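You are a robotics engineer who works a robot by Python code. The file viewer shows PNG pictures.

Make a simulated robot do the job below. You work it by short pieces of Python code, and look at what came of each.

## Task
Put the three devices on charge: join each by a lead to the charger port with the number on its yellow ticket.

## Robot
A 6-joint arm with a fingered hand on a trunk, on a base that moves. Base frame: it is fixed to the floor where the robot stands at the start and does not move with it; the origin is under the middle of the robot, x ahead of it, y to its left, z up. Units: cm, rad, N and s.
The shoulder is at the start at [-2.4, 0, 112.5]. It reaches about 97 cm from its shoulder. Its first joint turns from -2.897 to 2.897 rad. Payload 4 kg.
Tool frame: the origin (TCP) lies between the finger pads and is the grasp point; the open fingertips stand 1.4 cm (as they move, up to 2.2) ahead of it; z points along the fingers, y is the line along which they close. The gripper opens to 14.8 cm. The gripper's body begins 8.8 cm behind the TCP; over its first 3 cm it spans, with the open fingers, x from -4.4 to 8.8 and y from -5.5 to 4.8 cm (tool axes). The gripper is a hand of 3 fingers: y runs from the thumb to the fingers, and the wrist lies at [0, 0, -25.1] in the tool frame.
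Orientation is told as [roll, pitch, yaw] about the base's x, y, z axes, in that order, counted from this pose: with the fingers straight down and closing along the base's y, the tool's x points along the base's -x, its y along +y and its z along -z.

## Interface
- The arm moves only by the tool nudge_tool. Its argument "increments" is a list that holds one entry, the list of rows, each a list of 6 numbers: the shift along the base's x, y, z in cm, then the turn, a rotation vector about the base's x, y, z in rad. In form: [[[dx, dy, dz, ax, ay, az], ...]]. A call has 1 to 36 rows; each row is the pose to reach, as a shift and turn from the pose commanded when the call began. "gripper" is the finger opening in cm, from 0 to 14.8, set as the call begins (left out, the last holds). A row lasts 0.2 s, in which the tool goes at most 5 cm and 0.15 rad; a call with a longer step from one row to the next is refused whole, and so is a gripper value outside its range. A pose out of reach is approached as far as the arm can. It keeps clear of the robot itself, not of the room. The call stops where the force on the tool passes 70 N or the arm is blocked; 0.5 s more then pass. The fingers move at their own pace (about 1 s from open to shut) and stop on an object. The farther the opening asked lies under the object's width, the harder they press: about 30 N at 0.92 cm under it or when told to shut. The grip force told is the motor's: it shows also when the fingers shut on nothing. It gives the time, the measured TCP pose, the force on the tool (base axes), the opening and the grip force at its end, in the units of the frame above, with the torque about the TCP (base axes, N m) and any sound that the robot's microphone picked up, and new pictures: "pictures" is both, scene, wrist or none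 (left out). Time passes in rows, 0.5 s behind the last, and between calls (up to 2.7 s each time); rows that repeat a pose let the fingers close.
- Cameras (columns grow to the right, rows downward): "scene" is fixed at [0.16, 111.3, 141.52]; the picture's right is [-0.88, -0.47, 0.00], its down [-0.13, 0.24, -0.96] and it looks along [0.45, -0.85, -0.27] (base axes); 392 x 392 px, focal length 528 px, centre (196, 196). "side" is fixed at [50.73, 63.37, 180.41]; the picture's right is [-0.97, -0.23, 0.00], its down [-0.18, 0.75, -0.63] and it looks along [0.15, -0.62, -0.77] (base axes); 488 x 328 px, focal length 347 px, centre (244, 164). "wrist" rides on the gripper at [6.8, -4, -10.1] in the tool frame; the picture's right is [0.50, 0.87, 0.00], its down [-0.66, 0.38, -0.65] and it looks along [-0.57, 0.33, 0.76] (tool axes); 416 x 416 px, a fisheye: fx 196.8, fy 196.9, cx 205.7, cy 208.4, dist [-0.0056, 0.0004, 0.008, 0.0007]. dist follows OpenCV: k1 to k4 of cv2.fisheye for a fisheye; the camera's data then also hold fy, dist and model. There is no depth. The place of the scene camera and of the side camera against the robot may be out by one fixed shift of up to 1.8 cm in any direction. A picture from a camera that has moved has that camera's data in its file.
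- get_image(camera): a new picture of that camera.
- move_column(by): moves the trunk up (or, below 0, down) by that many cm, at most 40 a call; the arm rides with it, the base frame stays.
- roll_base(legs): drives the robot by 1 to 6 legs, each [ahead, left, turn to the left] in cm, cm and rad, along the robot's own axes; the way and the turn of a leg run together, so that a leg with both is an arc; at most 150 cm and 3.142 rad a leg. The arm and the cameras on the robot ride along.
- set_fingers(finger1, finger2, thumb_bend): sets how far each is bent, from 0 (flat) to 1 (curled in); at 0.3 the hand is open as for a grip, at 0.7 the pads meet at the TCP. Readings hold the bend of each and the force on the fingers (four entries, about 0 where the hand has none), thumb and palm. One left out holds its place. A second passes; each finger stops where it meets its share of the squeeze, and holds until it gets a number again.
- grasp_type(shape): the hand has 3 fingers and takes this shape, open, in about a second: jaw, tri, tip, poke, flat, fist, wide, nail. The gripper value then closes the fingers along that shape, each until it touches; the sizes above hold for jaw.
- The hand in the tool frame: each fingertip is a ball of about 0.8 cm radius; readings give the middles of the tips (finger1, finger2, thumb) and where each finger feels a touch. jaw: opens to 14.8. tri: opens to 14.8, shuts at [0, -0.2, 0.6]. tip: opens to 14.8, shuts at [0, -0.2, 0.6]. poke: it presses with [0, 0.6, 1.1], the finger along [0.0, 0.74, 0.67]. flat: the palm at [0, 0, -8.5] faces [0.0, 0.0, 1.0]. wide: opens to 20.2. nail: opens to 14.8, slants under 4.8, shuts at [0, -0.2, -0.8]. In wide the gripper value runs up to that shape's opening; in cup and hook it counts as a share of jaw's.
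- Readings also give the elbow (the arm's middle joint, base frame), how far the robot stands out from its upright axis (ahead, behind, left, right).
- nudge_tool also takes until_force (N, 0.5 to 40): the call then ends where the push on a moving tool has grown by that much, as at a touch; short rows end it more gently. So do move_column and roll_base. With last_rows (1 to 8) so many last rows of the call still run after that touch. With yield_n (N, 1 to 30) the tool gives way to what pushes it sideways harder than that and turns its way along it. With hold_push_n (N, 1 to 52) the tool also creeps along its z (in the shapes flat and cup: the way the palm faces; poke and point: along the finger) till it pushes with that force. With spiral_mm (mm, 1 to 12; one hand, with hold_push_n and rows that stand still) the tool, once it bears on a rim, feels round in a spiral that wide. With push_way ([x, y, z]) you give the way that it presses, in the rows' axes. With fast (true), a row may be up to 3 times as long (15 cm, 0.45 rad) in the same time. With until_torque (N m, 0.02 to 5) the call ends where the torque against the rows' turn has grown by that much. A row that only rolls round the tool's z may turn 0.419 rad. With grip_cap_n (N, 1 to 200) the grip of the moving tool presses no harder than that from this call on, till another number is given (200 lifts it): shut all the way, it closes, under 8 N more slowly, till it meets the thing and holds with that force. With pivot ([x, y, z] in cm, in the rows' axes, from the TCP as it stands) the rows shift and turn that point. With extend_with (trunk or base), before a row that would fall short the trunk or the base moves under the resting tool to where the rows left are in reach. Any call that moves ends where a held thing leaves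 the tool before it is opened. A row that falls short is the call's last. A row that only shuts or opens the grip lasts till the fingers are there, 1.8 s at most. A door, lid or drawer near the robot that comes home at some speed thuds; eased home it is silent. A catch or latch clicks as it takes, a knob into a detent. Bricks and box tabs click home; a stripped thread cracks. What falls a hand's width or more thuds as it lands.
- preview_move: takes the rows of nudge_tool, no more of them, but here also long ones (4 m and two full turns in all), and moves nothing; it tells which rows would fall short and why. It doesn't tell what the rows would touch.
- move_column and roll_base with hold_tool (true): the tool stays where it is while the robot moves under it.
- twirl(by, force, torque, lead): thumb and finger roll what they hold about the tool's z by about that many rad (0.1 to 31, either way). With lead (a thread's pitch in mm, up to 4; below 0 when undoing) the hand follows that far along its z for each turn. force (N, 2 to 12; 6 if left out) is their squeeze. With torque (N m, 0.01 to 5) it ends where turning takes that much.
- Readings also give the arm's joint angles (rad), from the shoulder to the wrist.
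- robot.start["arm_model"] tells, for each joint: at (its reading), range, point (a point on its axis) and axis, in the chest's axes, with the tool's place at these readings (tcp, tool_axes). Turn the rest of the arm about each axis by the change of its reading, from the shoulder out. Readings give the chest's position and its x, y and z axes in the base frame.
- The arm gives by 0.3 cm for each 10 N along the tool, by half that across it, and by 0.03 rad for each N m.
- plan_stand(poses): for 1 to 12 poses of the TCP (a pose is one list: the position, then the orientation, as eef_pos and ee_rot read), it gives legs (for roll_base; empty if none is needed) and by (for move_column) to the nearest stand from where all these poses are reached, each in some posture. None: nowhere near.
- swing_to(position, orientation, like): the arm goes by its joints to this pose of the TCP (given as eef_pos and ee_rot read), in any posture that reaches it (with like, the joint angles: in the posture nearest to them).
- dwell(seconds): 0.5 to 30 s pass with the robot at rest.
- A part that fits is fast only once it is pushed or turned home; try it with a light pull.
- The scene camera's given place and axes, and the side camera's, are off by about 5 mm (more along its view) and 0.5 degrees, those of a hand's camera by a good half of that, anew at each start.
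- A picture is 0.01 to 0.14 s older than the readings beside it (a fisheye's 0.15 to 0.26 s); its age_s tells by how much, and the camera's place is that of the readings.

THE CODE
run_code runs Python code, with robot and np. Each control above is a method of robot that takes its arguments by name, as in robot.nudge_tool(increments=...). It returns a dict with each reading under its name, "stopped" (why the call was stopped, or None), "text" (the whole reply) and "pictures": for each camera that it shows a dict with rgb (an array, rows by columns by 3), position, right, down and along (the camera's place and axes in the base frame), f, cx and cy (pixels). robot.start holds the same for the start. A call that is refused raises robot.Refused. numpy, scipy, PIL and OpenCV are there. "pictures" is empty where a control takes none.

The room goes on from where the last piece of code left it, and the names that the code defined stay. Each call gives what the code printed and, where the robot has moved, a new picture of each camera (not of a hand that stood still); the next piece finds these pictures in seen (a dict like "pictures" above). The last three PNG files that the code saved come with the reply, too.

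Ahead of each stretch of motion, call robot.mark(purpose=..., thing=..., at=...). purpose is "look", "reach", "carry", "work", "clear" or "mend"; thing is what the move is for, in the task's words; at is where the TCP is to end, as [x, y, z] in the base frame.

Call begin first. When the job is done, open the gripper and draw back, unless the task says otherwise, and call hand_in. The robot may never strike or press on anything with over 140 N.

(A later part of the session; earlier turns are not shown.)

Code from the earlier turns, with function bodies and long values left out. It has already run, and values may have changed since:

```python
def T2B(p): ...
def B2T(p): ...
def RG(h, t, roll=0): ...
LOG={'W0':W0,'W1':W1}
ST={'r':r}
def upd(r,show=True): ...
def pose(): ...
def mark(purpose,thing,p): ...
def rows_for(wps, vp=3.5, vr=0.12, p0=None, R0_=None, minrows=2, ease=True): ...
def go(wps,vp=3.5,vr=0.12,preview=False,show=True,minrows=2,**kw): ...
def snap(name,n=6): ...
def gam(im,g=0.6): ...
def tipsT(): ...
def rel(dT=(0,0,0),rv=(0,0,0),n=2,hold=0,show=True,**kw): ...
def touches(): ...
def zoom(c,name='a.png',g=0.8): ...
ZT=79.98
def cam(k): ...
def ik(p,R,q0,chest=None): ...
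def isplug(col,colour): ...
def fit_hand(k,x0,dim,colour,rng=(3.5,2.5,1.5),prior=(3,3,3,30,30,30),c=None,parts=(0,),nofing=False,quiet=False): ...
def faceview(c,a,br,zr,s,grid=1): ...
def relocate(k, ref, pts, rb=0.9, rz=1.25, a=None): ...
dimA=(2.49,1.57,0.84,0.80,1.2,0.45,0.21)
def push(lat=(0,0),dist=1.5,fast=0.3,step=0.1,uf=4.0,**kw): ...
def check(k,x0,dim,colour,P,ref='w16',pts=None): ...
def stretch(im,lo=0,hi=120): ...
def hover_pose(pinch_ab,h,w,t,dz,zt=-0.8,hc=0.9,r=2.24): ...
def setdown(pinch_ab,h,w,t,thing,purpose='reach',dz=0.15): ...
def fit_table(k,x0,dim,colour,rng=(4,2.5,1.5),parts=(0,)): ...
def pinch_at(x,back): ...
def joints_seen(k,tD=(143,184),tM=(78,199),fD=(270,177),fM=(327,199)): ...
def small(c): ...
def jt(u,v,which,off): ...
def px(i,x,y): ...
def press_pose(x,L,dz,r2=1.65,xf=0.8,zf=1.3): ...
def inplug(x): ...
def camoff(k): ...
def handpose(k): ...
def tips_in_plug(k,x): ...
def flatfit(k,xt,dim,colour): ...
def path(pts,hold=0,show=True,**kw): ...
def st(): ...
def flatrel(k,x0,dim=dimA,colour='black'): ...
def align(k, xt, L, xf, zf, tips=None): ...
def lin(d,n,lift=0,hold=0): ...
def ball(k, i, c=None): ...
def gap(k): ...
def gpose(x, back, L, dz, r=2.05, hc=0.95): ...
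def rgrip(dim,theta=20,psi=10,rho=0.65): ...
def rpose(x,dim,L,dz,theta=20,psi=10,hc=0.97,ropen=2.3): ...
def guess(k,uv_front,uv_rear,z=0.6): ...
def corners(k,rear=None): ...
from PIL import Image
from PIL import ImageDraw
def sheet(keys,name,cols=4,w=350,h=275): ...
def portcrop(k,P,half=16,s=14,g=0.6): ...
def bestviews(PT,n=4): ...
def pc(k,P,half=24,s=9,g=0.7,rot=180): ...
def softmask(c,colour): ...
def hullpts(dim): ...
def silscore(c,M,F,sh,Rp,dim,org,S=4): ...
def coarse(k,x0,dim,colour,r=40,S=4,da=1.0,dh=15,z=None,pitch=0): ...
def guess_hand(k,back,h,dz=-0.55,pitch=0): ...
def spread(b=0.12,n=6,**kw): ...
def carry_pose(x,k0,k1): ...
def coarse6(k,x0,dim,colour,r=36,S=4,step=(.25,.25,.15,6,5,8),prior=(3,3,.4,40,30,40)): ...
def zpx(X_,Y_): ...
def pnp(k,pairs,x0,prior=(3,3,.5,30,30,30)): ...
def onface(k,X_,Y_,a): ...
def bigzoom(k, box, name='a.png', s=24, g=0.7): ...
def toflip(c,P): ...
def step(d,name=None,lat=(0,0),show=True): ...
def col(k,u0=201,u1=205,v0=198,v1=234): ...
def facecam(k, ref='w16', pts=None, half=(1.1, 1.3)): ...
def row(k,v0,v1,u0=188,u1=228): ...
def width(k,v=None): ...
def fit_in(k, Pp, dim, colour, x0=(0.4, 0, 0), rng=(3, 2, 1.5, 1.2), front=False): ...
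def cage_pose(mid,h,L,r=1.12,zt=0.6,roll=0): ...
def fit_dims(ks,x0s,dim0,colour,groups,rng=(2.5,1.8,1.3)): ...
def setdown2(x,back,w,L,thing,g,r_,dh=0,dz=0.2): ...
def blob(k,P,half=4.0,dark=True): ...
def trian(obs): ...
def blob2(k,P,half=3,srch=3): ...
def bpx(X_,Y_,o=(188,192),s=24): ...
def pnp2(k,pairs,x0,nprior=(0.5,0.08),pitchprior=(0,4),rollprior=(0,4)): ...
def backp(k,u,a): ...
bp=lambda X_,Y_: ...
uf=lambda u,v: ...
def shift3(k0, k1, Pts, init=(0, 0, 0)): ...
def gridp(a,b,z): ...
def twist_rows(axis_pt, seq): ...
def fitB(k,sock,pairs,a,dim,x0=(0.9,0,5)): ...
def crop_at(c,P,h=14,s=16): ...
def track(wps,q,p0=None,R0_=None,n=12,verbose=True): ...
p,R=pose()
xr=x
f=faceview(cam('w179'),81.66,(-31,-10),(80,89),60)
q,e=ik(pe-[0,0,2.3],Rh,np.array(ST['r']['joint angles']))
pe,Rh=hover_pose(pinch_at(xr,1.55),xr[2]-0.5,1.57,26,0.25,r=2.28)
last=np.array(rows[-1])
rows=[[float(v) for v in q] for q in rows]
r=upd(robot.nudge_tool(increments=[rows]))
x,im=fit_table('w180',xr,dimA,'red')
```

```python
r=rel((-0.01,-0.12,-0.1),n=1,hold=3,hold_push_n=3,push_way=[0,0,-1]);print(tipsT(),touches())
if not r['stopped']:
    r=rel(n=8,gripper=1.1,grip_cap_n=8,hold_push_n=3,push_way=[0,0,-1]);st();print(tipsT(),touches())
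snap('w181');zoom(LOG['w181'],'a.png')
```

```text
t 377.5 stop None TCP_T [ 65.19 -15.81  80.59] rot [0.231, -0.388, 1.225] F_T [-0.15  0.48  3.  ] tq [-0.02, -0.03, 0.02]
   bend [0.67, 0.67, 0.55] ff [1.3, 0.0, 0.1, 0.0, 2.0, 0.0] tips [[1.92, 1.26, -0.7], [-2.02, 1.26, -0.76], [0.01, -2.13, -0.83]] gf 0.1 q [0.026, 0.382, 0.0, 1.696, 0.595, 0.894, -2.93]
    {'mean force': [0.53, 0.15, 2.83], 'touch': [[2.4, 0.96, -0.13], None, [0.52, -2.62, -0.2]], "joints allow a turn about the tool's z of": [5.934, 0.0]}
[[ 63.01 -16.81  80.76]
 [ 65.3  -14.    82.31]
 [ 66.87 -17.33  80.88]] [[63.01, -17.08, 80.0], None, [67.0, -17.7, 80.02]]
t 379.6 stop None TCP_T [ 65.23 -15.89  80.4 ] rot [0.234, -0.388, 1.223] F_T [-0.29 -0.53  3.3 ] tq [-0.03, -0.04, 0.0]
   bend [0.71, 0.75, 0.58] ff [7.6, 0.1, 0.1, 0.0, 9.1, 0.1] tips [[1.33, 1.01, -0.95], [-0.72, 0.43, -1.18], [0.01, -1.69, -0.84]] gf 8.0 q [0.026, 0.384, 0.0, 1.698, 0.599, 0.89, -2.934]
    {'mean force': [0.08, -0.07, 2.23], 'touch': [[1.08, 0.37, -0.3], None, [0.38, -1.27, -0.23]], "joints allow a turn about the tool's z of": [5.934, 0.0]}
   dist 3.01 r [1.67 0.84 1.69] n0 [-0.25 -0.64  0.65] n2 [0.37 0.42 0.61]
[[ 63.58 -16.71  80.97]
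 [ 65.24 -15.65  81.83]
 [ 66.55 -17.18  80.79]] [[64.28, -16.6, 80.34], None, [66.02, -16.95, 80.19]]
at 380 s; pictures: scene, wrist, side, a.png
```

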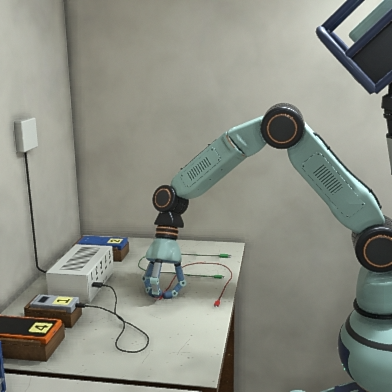

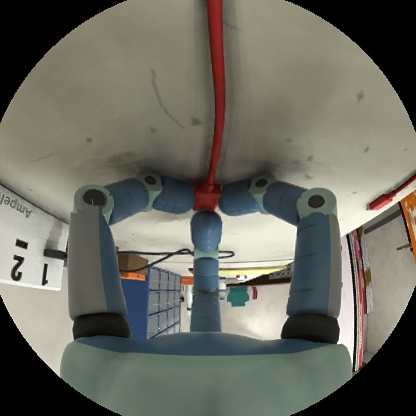

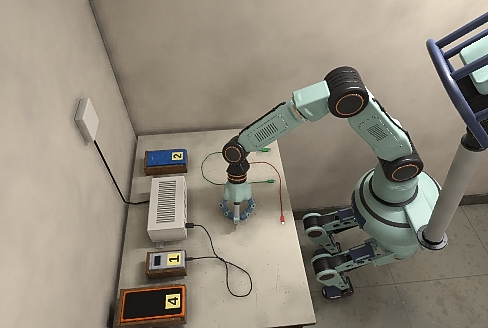

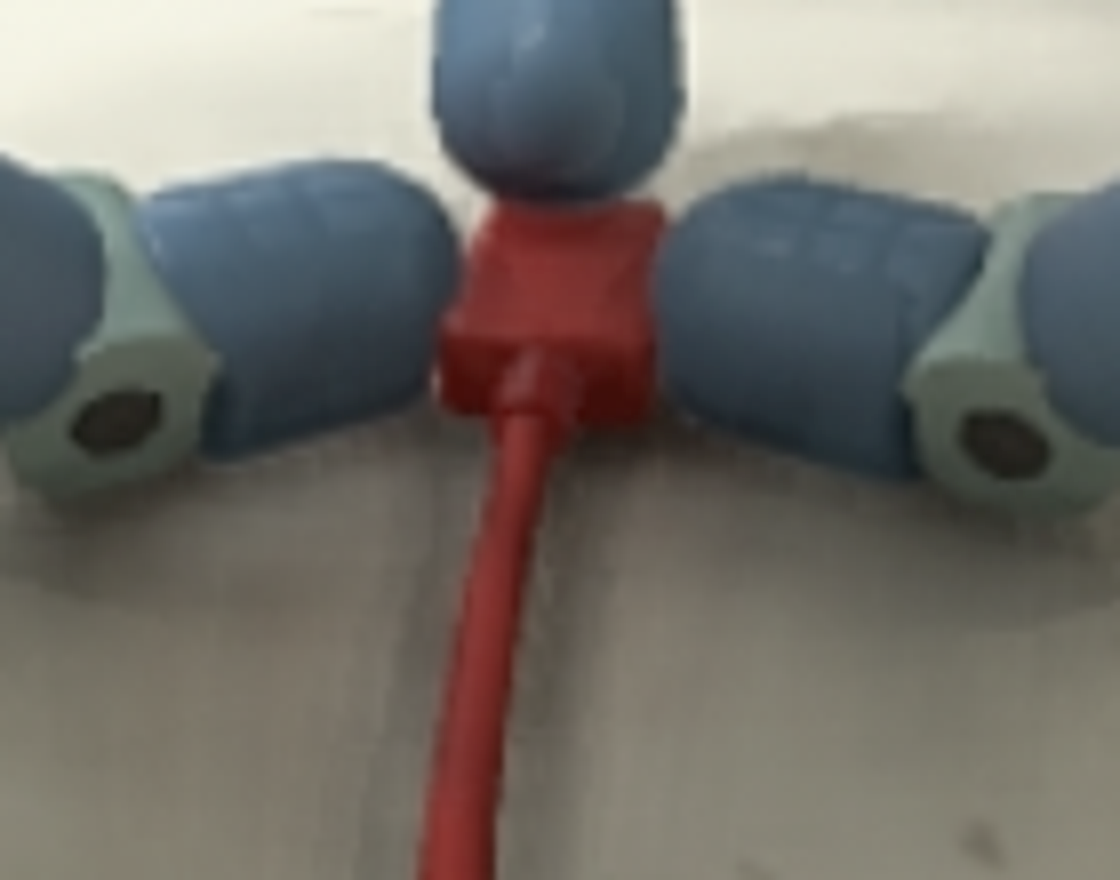

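```python
p,R=pose()
mark('carry','red lead, USB plug to port 4',T2B([80.5,-24.05,84.0]))
for i in range(3):
    r=upd(robot.set_fingers(finger2=0.12),False);print(r['t'],r['bend'],r['finger forces'],r['stopped']);st()
    if r['stopped'] or min(r['finger forces'][0],r['finger forces'][4])<3:break
print(tipsT(),touches())
snap('w182');zoom(LOG['w182'],'a.png')
```

```text
380.9 [0.71, 0.65, 0.58] [7.3, 0.1, 0.1, 0.0, 9.6, 0.0] None
   dist 2.93 r [1.61 2.38 1.69] n0 [-0.31 -0.62  0.59] n2 [0.37 0.33 0.52]
382.2 [0.72, 0.5, 0.59] [6.9, 0.1, 0.0, 0.1, 10.9, 0.1] None
   dist 2.97 r [1.53 4.65 1.81] n0 [-0.2  -0.6   0.64] n2 [0.38 0.23 0.75]
383.2 [0.72, 0.4, 0.59] [6.5, 0.0, 0.0, 0.1, 10.4, 0.0] None
   dist 2.97 r [1.53 6.44 1.81] n0 [-0.26 -0.61  0.59] n2 [0.29 0.28 0.77]
[[ 63.68 -16.63  80.96]
 [ 65.85 -10.05  83.12]
 [ 66.58 -17.29  80.89]] [[64.36, -16.52, 80.4], None, [66.23, -17.01, 80.14]]
at 383 s; pictures: scene, wrist, side, a.png
```

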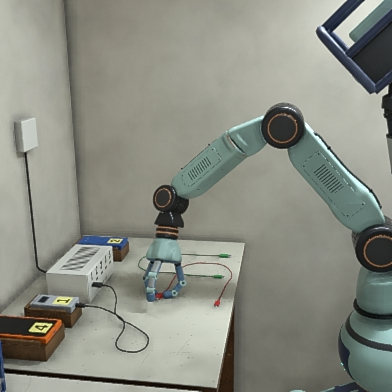

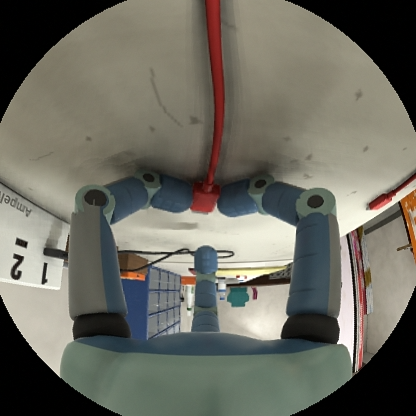

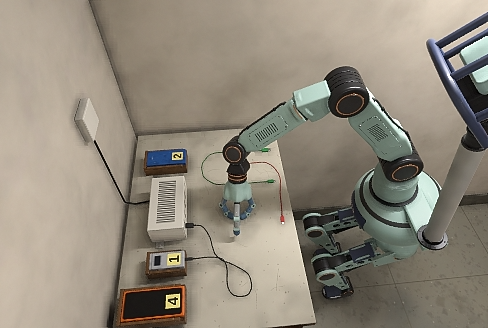

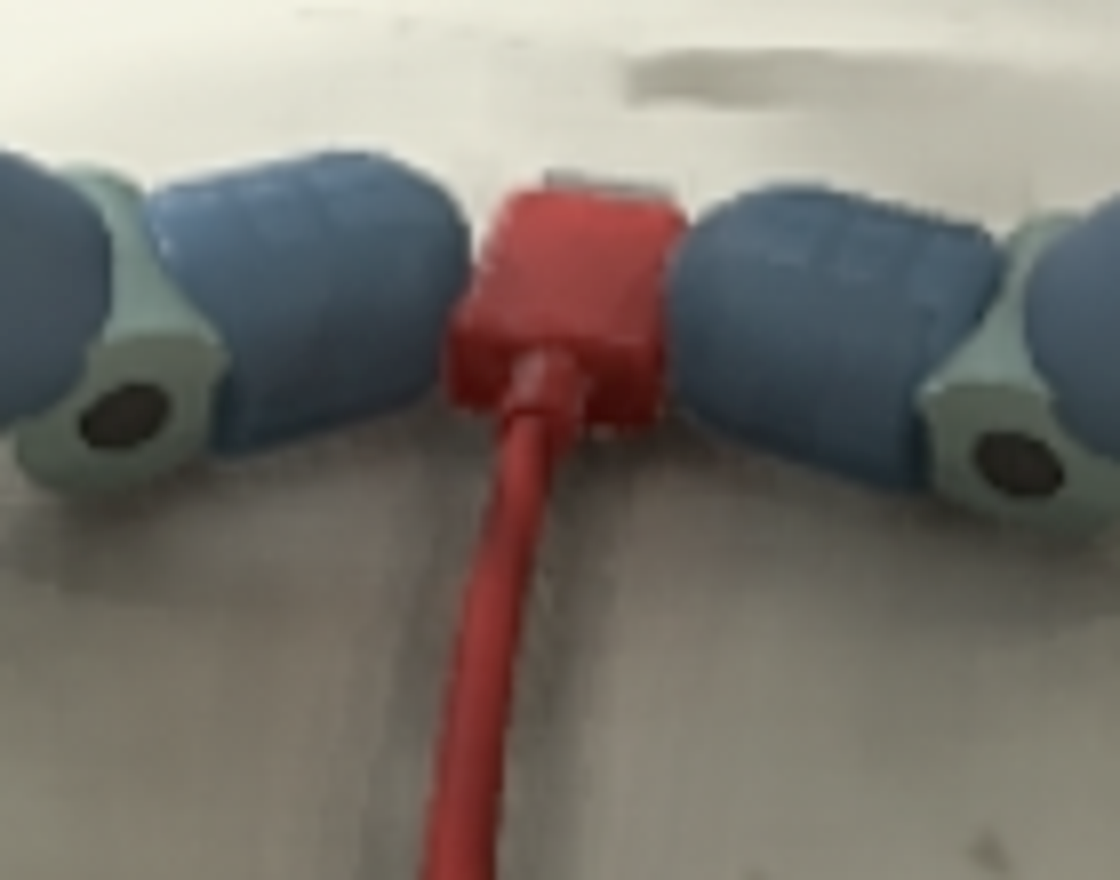

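```python
r=path([[0,0,0.15],[0,0,0.4],[0,0,0.8]]);st()
for i in range(3):
    if r['stopped'] or min(r['finger forces'][0],r['finger forces'][4])<3:break
    r=upd(robot.set_fingers(finger2=0.12),False);print(r['t'],r['bend'],r['finger forces'],r['stopped']);st()
    if np.hypot(*r['fingertips'][1][:2])>9.6:break
print(tipsT(),touches())
snap('w183');zoom(LOG['w183'],'a.png')
x,im,nose=fit_hand('w183',guess_hand('w183',1.5,76),dimA,'red');im.save('b.png');print(tips_in_plug('w183',x))
```

```text
t 383.9 stop stopped in row 2: the held thing left the tool; the commanded pose is now the measured one TCP_T [ 65.25 -15.95  80.44] rot [0.233, -0.389, 1.223] F_T [0.64 0.31 1.8 ] tq [0.0, -0.01, 0.03]
   bend [0.72, 0.36, 0.57] ff [5.0, 0.1, 0.1, 0.0, 6.3, 0.0] tips [[1.36, 0.77, -0.91], [-6.19, 3.6, 0.29], [0.04, -1.81, -0.92]] gf 5.6 q [0.026, 0.382, 0.0, 1.7, 0.597, 0.892, -2.934]
    {'touch': [[1.13, 0.07, -0.3], None, [0.39, -1.5, -0.52]], "joints allow a turn about the tool's z of": [5.934, 0.0], 'stopped in row 2': 'the held thing left the tool; the commanded pose is now the measured one'}
   dist 2.90 r [1.56 7.16 1.81] n0 [-0.23 -0.7   0.61] n2 [0.35 0.31 0.4 ]
[[ 63.78 -16.9   80.91]
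 [ 65.94  -9.41  83.3 ]
 [ 66.64 -17.36  80.87]] [[64.52, -16.85, 80.3], None, [66.21, -17.27, 80.44]]
w183 shoulder [ 65.42 -14.87  80.39] h,pitch,roll [78.27  3.03  1.76] sd [0.02 0.07 0.03 0.44 0.63 0.88] nose [ 65.58 -14.09  80.43] rms 1.12 55
[[-2.25  1.46  0.71]
 [ 5.64  0.93  2.69]
 [-2.11 -1.44  0.74]]
at 384 s; pictures: scene, wrist, side, a.png, b.png
```

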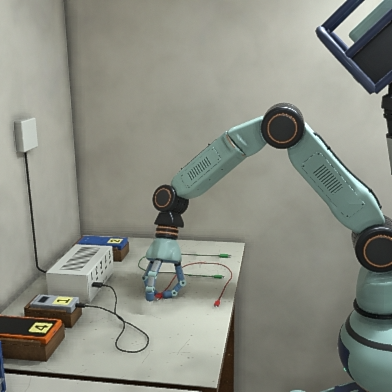

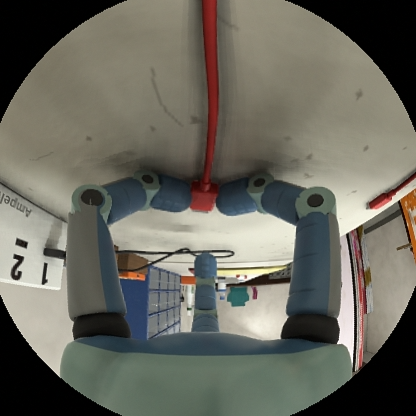

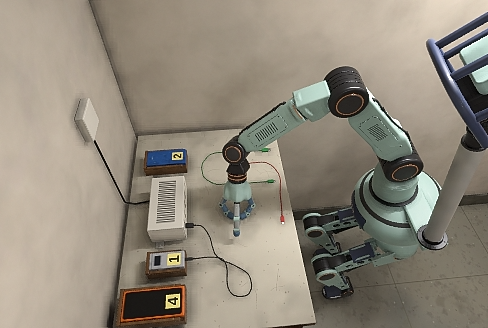

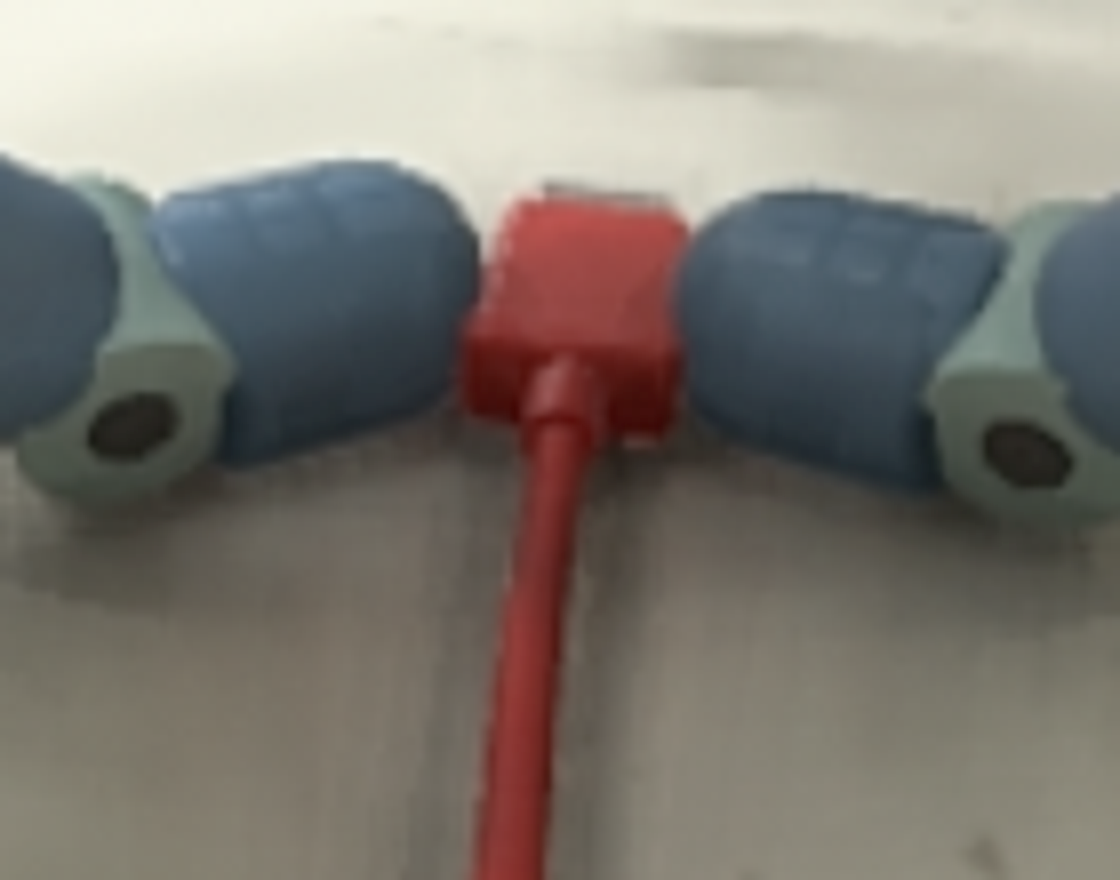

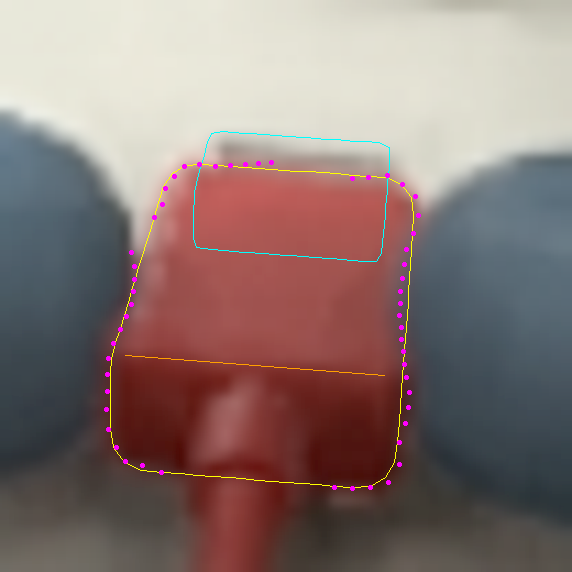

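```python
def zc(k,box=(178,195,242,245),s=8):
    im=Image.fromarray(np.ascontiguousarray(LOG[k]['rgb'][::-1,::-1])).crop(box);im=gam(im.resize((im.width*s,im.height*s),Image.BICUBIC),0.6);d=ImageDraw.Draw(im);d.text((4,4),k,fill=(255,255,0))
    for y in range(0,im.height,40):d.line([(0,y),(8,y)],fill=(255,0,255));d.line([(im.width-8,y),(im.width,y)],fill=(255,0,255))
    return im
ks=['w124','w125','w126','w127','w128','w129','w130','w180','w183']
W=Image.new('RGB',(512*3,400*3))
for i,k in enumerate(ks):
    W.paste(zc(k),(512*(i%3),400*(i//3)));t=LOG[k]['tips'];print(k,B2T(LOG[k]['tcp']).round(2),t[0],t[2],np.hypot(t[:,0],t[:,1]).round(2),np.linalg.norm(t[0]-t[2]).round(2))
W.save('a.png')
```

```text
w124 [ 70.66 -13.09  82.31] [ 1.24  0.86 -0.83] [-0.03 -1.58 -0.87] [1.51 1.03 1.58] 2.75
w125 [ 70.64 -13.1   82.31] [ 1.16  1.01 -0.9 ] [ 0.   -1.51 -0.82] [1.54 6.68 1.51] 2.78
w126 [ 70.64 -13.1   82.31] [ 1.12  0.98 -0.88] [-0.03 -1.45 -0.92] [1.49 9.77 1.45] 2.69
w127 [ 79.62 -13.2   84.08] [ 1.12  0.98 -0.88] [-0.03 -1.45 -0.92] [1.49 9.88 1.45] 2.69
w128 [ 80.81 -13.37  83.97] [ 1.23  0.87 -0.82] [-0.03 -1.45 -0.92] [1.51 9.88 1.45] 2.64
w129 [ 80.93 -13.34  83.91] [ 1.17  0.83 -0.78] [-0.03 -1.45 -0.92] [1.43 9.88 1.45] 2.58
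w130 [ 81.05 -13.31  84.12] [ 1.36  0.83 -0.84] [-0.03 -1.45 -0.92] [1.59 9.88 1.45] 2.67
w180 [ 65.17 -15.75  80.78] [ 2.06  1.12 -0.75] [ 0.03 -2.28 -0.88] [2.34 2.38 2.28] 3.96
w183 [ 65.25 -15.95  80.44] [ 1.36  0.77 -0.91] [ 0.04 -1.81 -0.92] [1.56 7.16 1.81] 2.9
at 384 s; pictures: a.png
```

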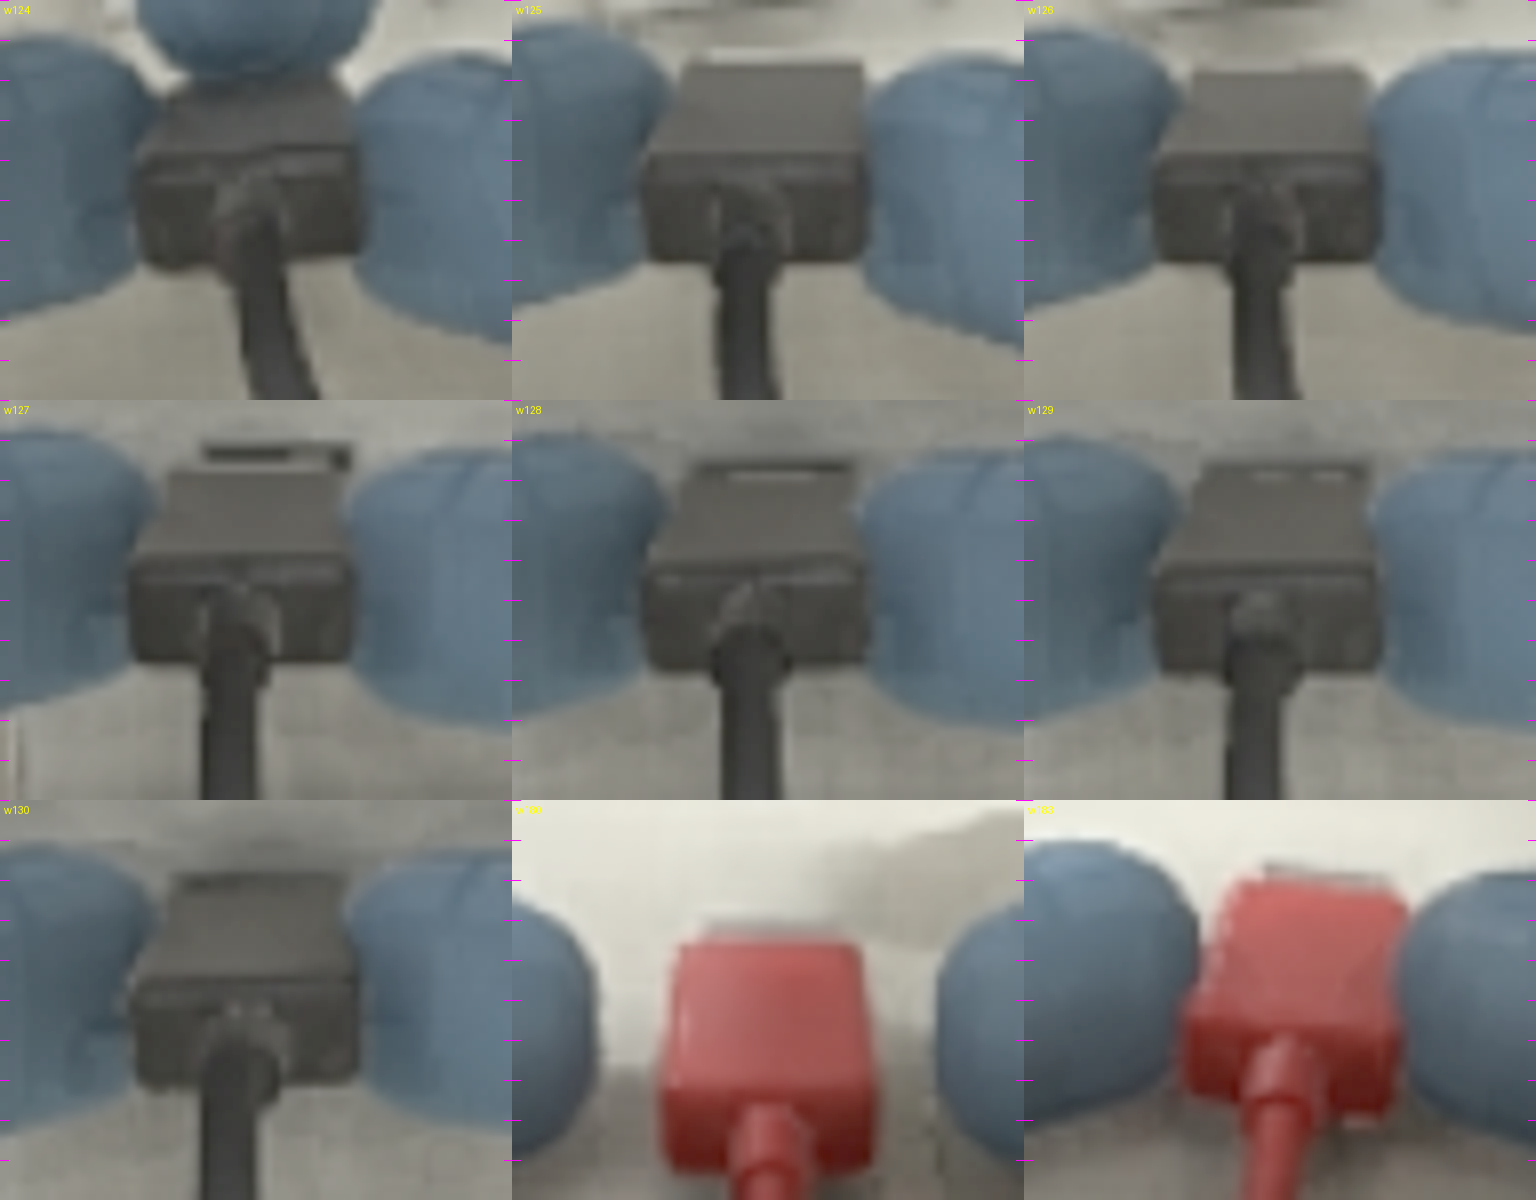

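```python
r=path([[0,0,0.3],[0,0,0.7],[0,0,1.1]]);st()
print(tipsT(),touches())
snap('w184');zoom(LOG['w184'],'a.png')
x,im,nose=fit_hand('w184',guess_hand('w184',1.8,78),dimA,'red');im.save('b.png');print(tips_in_plug('w184',x))
x2,im,nose=fit_hand('w126',guess_hand('w126',1.5,0),dimA,'black');im.save('c.png');print(tips_in_plug('w126',x2))
```

```text
t 384.9 stop None TCP_T [ 65.19 -15.92  81.69] rot [0.234, -0.389, 1.223] F_T [0.16 0.47 0.2 ] tq [-0.02, -0.02, 0.01]
   bend [0.72, 0.33, 0.55] ff [3.6, 0.0, 0.1, 0.1, 3.8, 0.0] tips [[1.2, 0.76, -0.96], [-6.7, 3.92, 0.26], [-0.05, -1.9, -0.94]] gf 4.3 q [0.026, 0.367, 0.0, 1.691, 0.588, 0.913, -2.915]
    {'touch': [[1.04, 0.01, -0.26], None, [0.3, -1.45, -0.8]], "joints allow a turn about the tool's z of": [5.934, 0.0]}
   dist 2.94 r [1.42 7.76 1.9 ] n0 [-0.16 -0.75  0.7 ] n2 [0.35 0.45 0.14]
[[ 63.83 -16.79  82.26]
 [ 65.93  -8.86  84.84]
 [ 66.72 -17.32  82.15]] [[64.57, -16.78, 81.53], None, [66.15, -17.27, 81.99]]
w184 shoulder [ 65.63 -14.72  81.42] h,pitch,roll [77.75  5.9   1.56] sd [0.02 0.08 0.03 0.48 0.76 1.28] nose [ 65.79 -13.94  81.5 ] rms 1.55 54
[[-2.23  1.48  0.99]
 [ 6.19  1.15  2.73]
 [-2.15 -1.46  0.95]]
w126 shoulder [ 70.79 -13.2   82.35] h,pitch,roll [-0.91 -5.14  4.74] sd [0.06 0.03 0.02 0.92 0.41 0.84] nose [ 71.58 -13.21  82.28] rms 0.67 45
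[[-1.17  1.35  0.27]
 [ 7.58 -0.05  5.61]
 [-1.34 -1.33  0.11]]
at 385 s; pictures: scene, wrist, side, a.png, b.png, c.png
```

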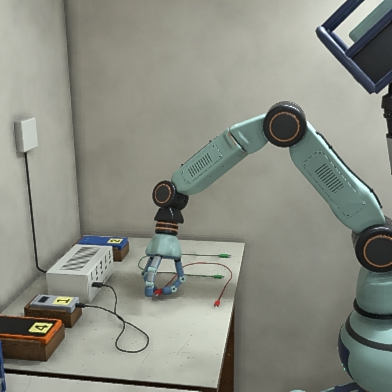

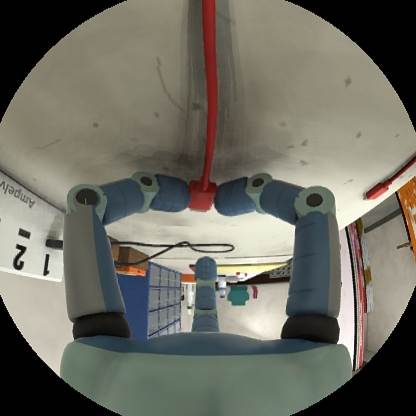

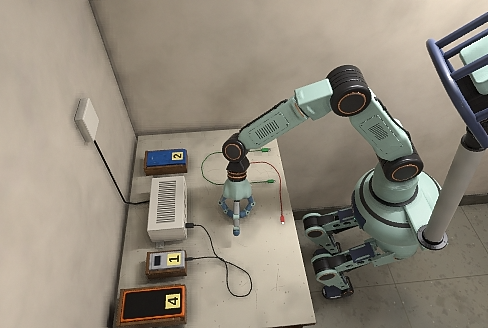

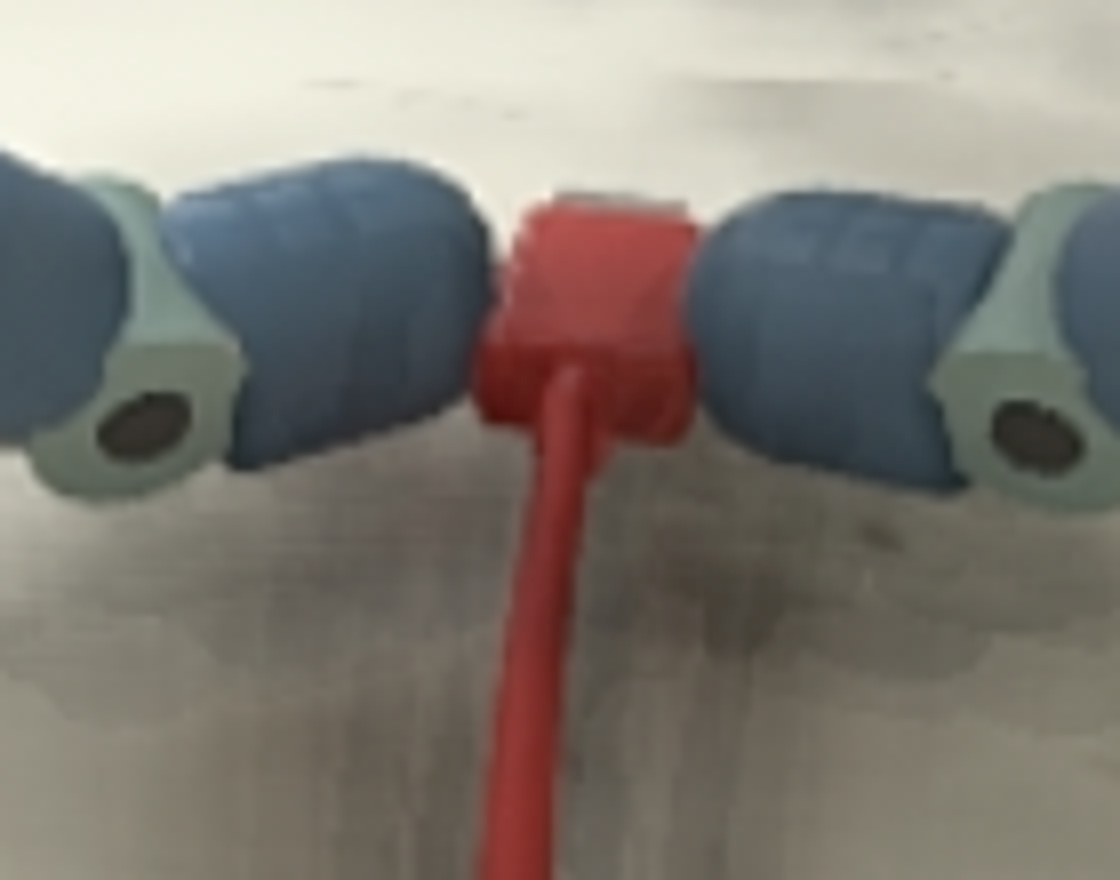

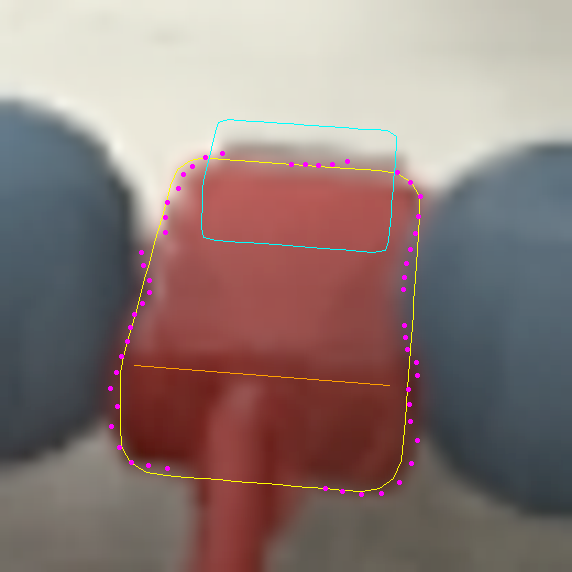

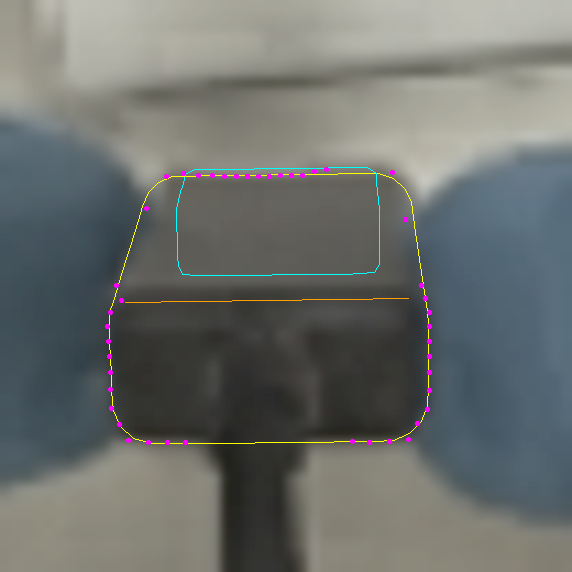

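```python
p,R=pose()
mark('mend','red lead, USB plug',p-[0,0,1.0])
r=path([[0,0,-0.45],[0,0,-0.8],[0,0,-0.98]],show=False)
print(r['stopped'],B2T(np.array(r['eef_pos'])),r['contact_force'],r['finger forces'])
r=rel((0,0,0.1),n=2,hold=2,gripper=3.0);st();print(tipsT(),touches())
snap('w185');zoom(LOG['w185'],'a.png')
x,im=fit_table('w185',[65.3,-15.2,79],dimA,'red');im.save('b.png')
print(tips_in_plug('w185',[x[0],x[1],ZT+.42,x[2],0,0]))
```

```text
None [ 65.16 -15.98  80.57] [-0.2, 0.6, 1.0] [3.8, 0.1, 0.0, 0.0, 3.8, 0.0]
t 387.3 stop None TCP_T [ 65.08 -15.95  81.  ] rot [0.229, -0.389, 1.226] F_T [-1.7   0.27  4.9 ] tq [-0.08, -0.13, -0.03]
   bend [0.71, 0.64, 0.51] ff [0.1, 0.1, 0.0, 0.0, 5.0, 0.0] tips [[1.37, 0.84, -0.85], [-2.19, 1.38, -0.81], [0.01, -3.06, -0.65]] gf 6.6 q [0.026, 0.375, 0.0, 1.7, 0.593, 0.894, -2.929]
    {'mean force': [-1.34, -0.48, 5.74], 'touch': [None, None, [0.55, -3.44, 0.04]], "joints allow a turn about the tool's z of": [5.934, 0.0]}
   dist 4.14 r [1.61 2.59 3.06] n2 [ 0.54 -0.38  0.69]
[[ 63.55 -16.85  81.42]
 [ 65.18 -13.97  82.85]
 [ 67.52 -17.9   80.94]] [None, None, [67.56, -18.2, 80.03]]
w185 shoulder,heading [ 65.11 -15.6   79.11] rms 1.72 14
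[[-1.48  1.24  0.65]
 [ 1.65  0.19  2.08]
 [-1.77 -2.86  0.17]]
at 387 s; pictures: scene, wrist, side, a.png, b.png
```

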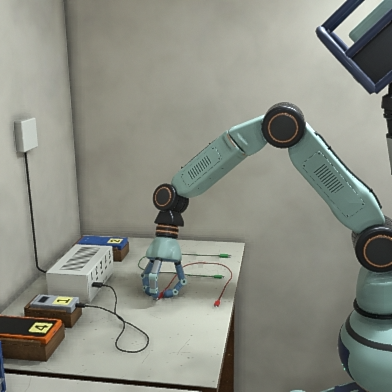

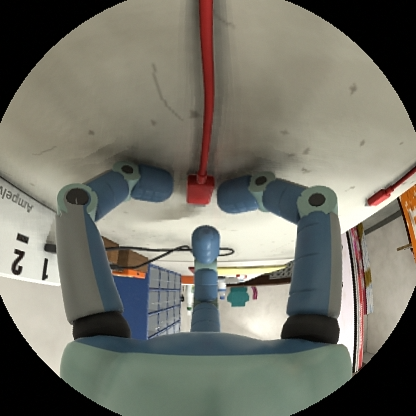

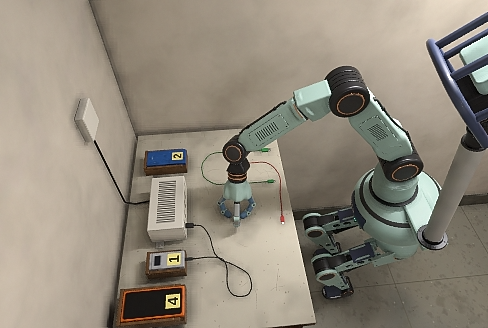

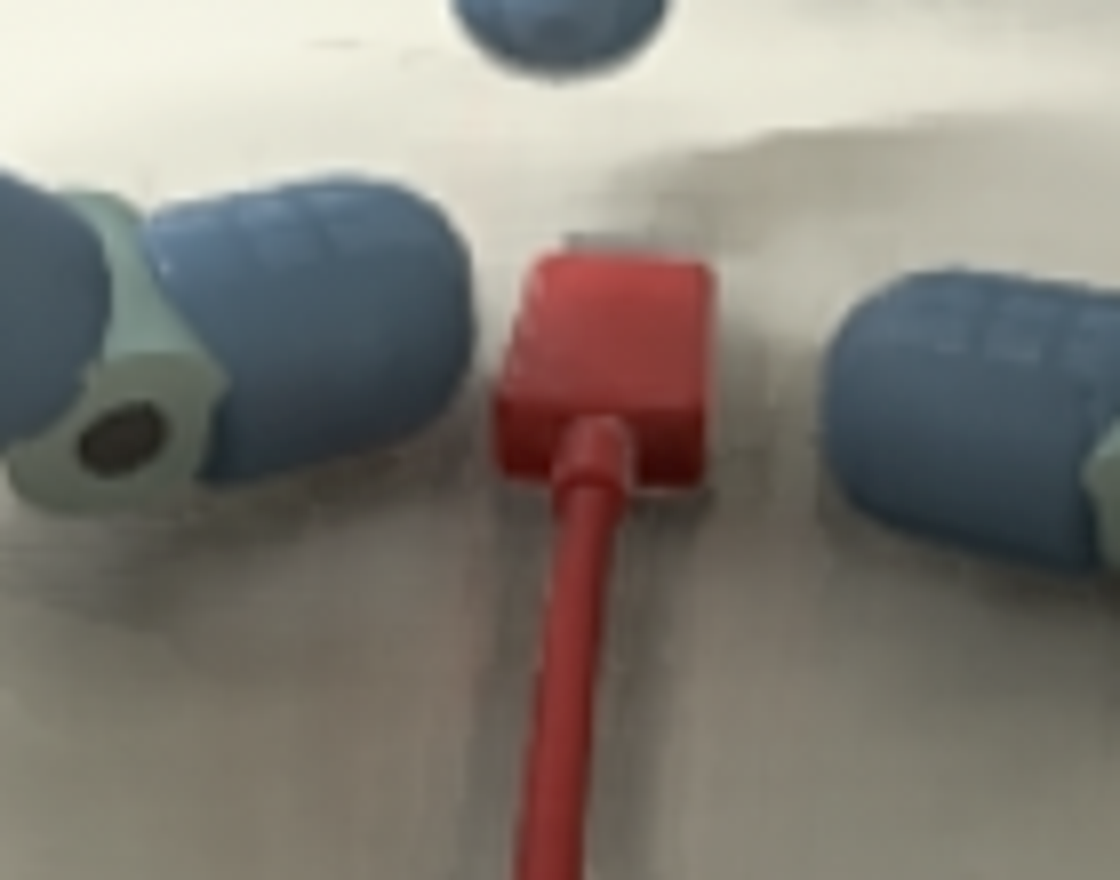

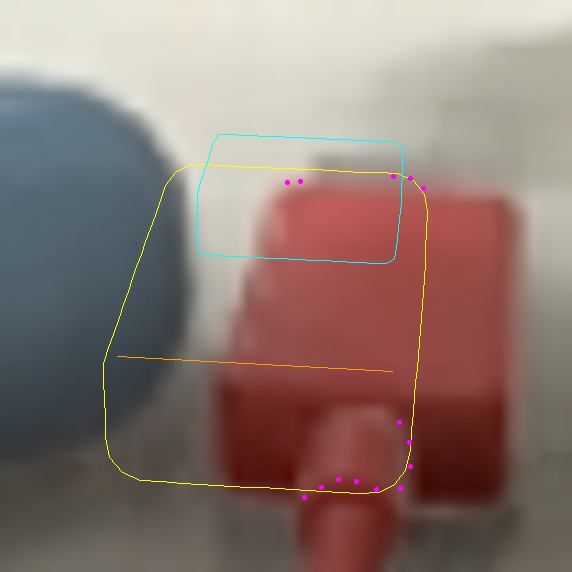

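```python
x=coarse('w185',[65.6,-15.4,80],dimA,'red',da=0.6,dh=5)
x,im=fit_table('w185',x,dimA,'red')
pe,Rh=hover_pose(pinch_at(x,1.5),x[2],1.57,26,0.65,r=2.28)
print(B2T(pe))
rows=rows_for([(pe,Rh)],0.4,0.05)
r=upd(robot.nudge_tool(increments=[rows+[rows[-1]]*2],gripper=3.0));st();print(tipsT(),touches())
snap('w186');zoom(LOG['w186'],'a.png')
x,im=fit_table('w186',x,dimA,'red');im.save('b.png')
print(tips_in_plug('w186',[x[0],x[1],ZT+.42,x[2],0,0]))
```

```text
coarse [ 65.64 -15.96  78.67] 309.2236328125
w185 shoulder,heading [ 65.67 -15.83  77.55] rms 1.56 63
[ 65.6  -16.15  81.31]
t 389.0 stop None TCP_T [ 65.63 -16.13  81.01] rot [0.243, -0.393, 1.11] F_T [0.35 0.09 0.6 ] tq [0.02, 0.02, -0.02]
   bend [0.67, 0.67, 0.55] ff [0.1, 0.1, 0.0, 0.0, 0.1, 0.0] tips [[1.9, 1.13, -0.89], [-1.95, 1.22, -0.86], [0.02, -2.37, -0.78]] gf 0.0 q [0.03, 0.363, 0.0, 1.723, 0.625, 0.852, -2.854]
    {'mean force': [0.07, -0.13, 0.31], "joints allow a turn about the tool's z of": [5.76, -0.175]}
   dist 3.97 r [2.21 2.3  2.37]
[[ 63.45 -17.04  81.33]
 [ 65.92 -14.48  82.8 ]
 [ 67.31 -17.97  81.17]] []
w186 shoulder,heading [ 65.64 -15.45  77.08] rms 0.45 63
[[-2.04  1.87  0.89]
 [ 1.01  0.04  2.35]
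 [-2.09 -2.1   0.73]]
at 389 s; pictures: scene, wrist, side, a.png, b.png
```

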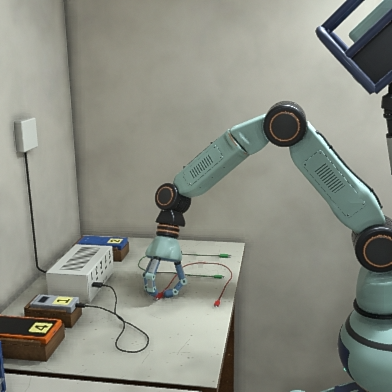

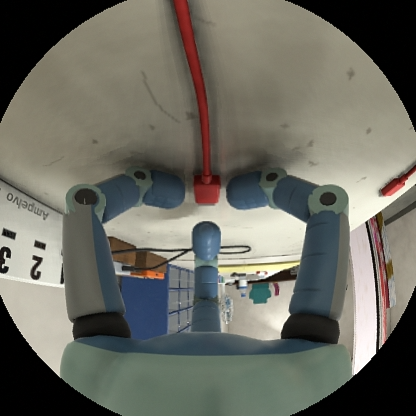

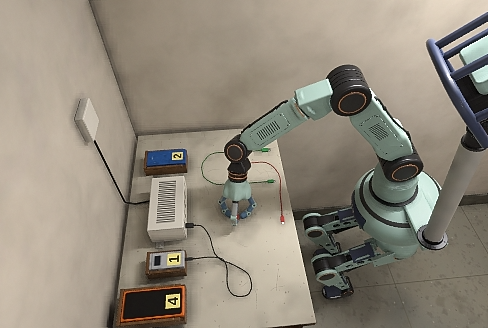

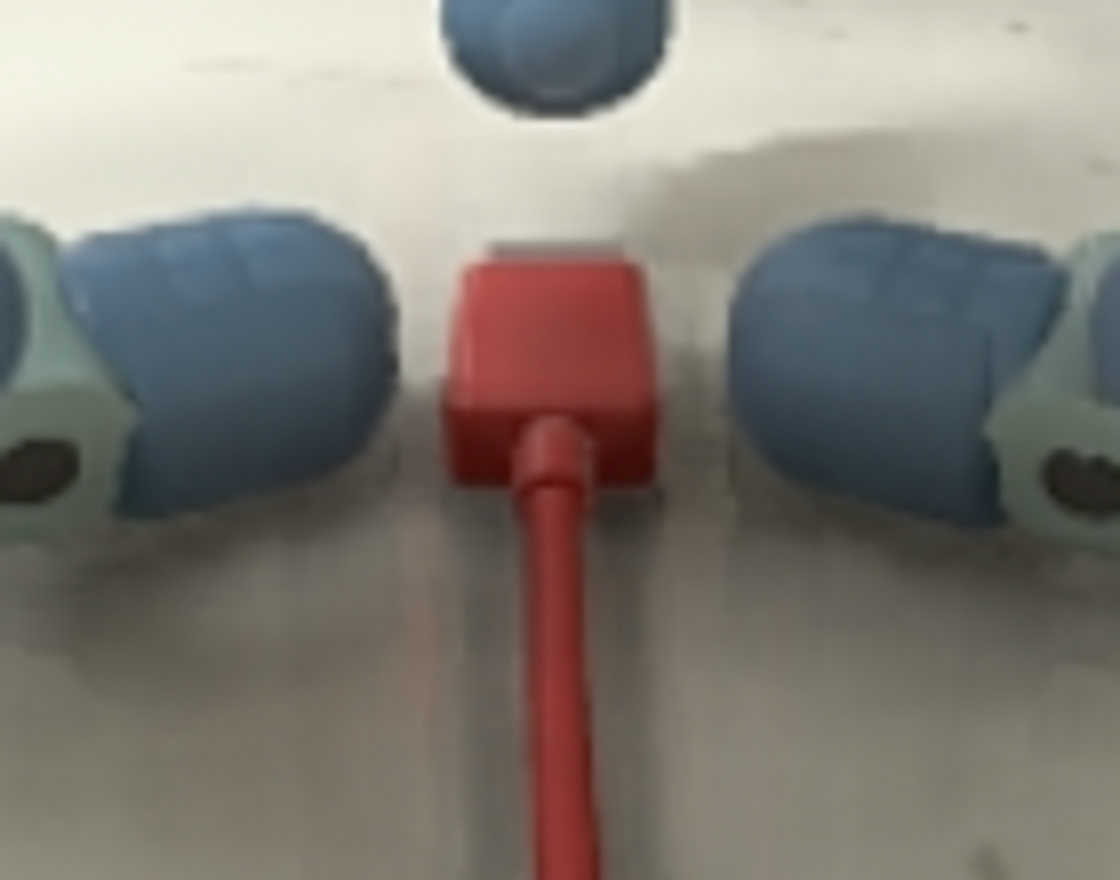

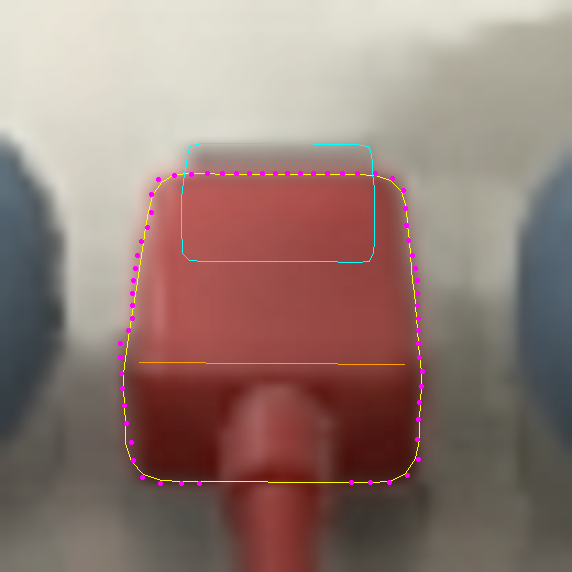

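```python
h=np.radians(x[2]);f_=np.array([np.cos(h),np.sin(h),0]);l_=np.array([-np.sin(h),np.cos(h),0])
d=0.35*f_+0.1*l_
r=path([d*0.7+[0,0,-0.1],d+[0,0,-0.3]],show=False)
r=rel((0,0,0),n=3,hold_push_n=3,push_way=[0,0,-1]);print(tipsT(),touches())
if not r['stopped']:
    r=rel(n=8,gripper=1.1,grip_cap_n=8,hold_push_n=3,push_way=[0,0,-1]);st();print(tipsT(),touches())
snap('w187');zoom(LOG['w187'],'a.png')
if not r['stopped']:
    r=path([[0,0,0.3],[0,0,0.8],[0,0,1.4],[0,0,1.7]],hold=2,grip_cap_n=12);st();print(tipsT(),touches())
snap('w188');zoom(LOG['w188'],'b.png')
x6,im,nose=fit_hand('w188',guess_hand('w188',1.4,x[2],dz=-0.35),dimA,'red');im.save('c.png');print(tips_in_plug('w188',x6))
```

```text
t 390.4 stop None TCP_T [ 65.71 -15.84  80.63] rot [0.24, -0.393, 1.111] F_T [ 0.34 -0.54  2.  ] tq [-0.01, -0.07, -0.01]
   bend [0.67, 0.67, 0.55] ff [0.3, 0.0, 0.0, 0.0, 2.2, 0.0] tips [[1.9, 1.13, -0.89], [-1.95, 1.22, -0.86], [0.02, -2.37, -0.78]] gf 0.0 q [0.024, 0.37, 0.0, 1.721, 0.627, 0.841, -2.855]
    {'mean force': [0.08, 0.01, 1.4], 'touch': [None, None, [0.49, -2.62, -0.13]], "joints allow a turn about the tool's z of": [5.76, -0.175]}
[[ 63.53 -16.75  80.95]
 [ 65.99 -14.18  82.42]
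 [ 67.39 -17.68  80.8 ]] [None, None, [67.33, -17.86, 79.98]]
t 392.5 stop None TCP_T [ 65.74 -15.77  80.42] rot [0.24, -0.393, 1.111] F_T [ 0.72 -0.36  2.2 ] tq [-0.05, -0.02, 0.02]
   bend [0.71, 0.75, 0.58] ff [6.6, 0.0, 0.0, 0.0, 8.7, 0.0] tips [[1.4, 0.93, -0.92], [-0.94, 0.44, -1.24], [-0.03, -1.74, -0.88]] gf 7.7 q [0.023, 0.372, 0.0, 1.724, 0.628, 0.838, -2.857]
    {'mean force': [0.19, 0.11, 1.85], 'touch': [[1.21, 0.32, -0.29], None, [0.33, -1.38, -0.28]], "joints allow a turn about the tool's z of": [5.76, -0.175]}
   dist 3.03 r [1.68 1.04 1.74] n0 [-0.19 -0.61  0.63] n2 [0.36 0.36 0.6 ]
[[ 64.04 -16.49  80.91]
 [ 65.91 -15.42  81.99]
 [ 66.98 -17.22  80.84]] [[64.68, -16.48, 80.29], None, [66.53, -16.97, 80.24]]
t 393.8 stop None TCP_T [ 65.65 -15.79  82.1 ] rot [0.241, -0.393, 1.112] F_T [-0.43  1.21  0.1 ] tq [-0.01, 0.02, -0.01]
   bend [0.71, 0.75, 0.58] ff [6.2, 0.0, 0.1, 0.1, 6.1, 0.1] tips [[1.36, 0.83, -0.8], [-0.96, 0.54, -1.11], [-0.05, -1.74, -0.79]] gf 5.4 q [0.024, 0.347, 0.0, 1.714, 0.613, 0.867, -2.831]
    {'mean force': [0.09, -0.02, 0.29], 'touch': [[1.17, 0.18, -0.2], None, [0.4, -1.19, -0.35]], "joints allow a turn about the tool's z of": [5.76, -0.175]}
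   dist 2.93 r [1.59 1.1  1.74] n0 [-0.19 -0.65  0.6 ] n2 [0.45 0.55 0.44]
[[ 64.06 -16.5   82.48]
 [ 65.77 -15.31  83.58]
 [ 66.91 -17.19  82.44]] [[64.73, -16.53, 81.87], None, [66.24, -16.95, 82.0]]
w188 shoulder [ 65.55 -15.17  81.92] h,pitch,roll [76.13  2.58  0.37] sd [0.02 0.07 0.03 0.43 0.59 0.91] nose [ 65.74 -14.39  81.95] rms 1.26 62
[[-1.74  1.39  0.65]
 [-0.13  0.01  1.69]
 [-1.74 -1.54  0.63]]
at 394 s; pictures: scene, wrist, side, a.png, b.png, c.png
```

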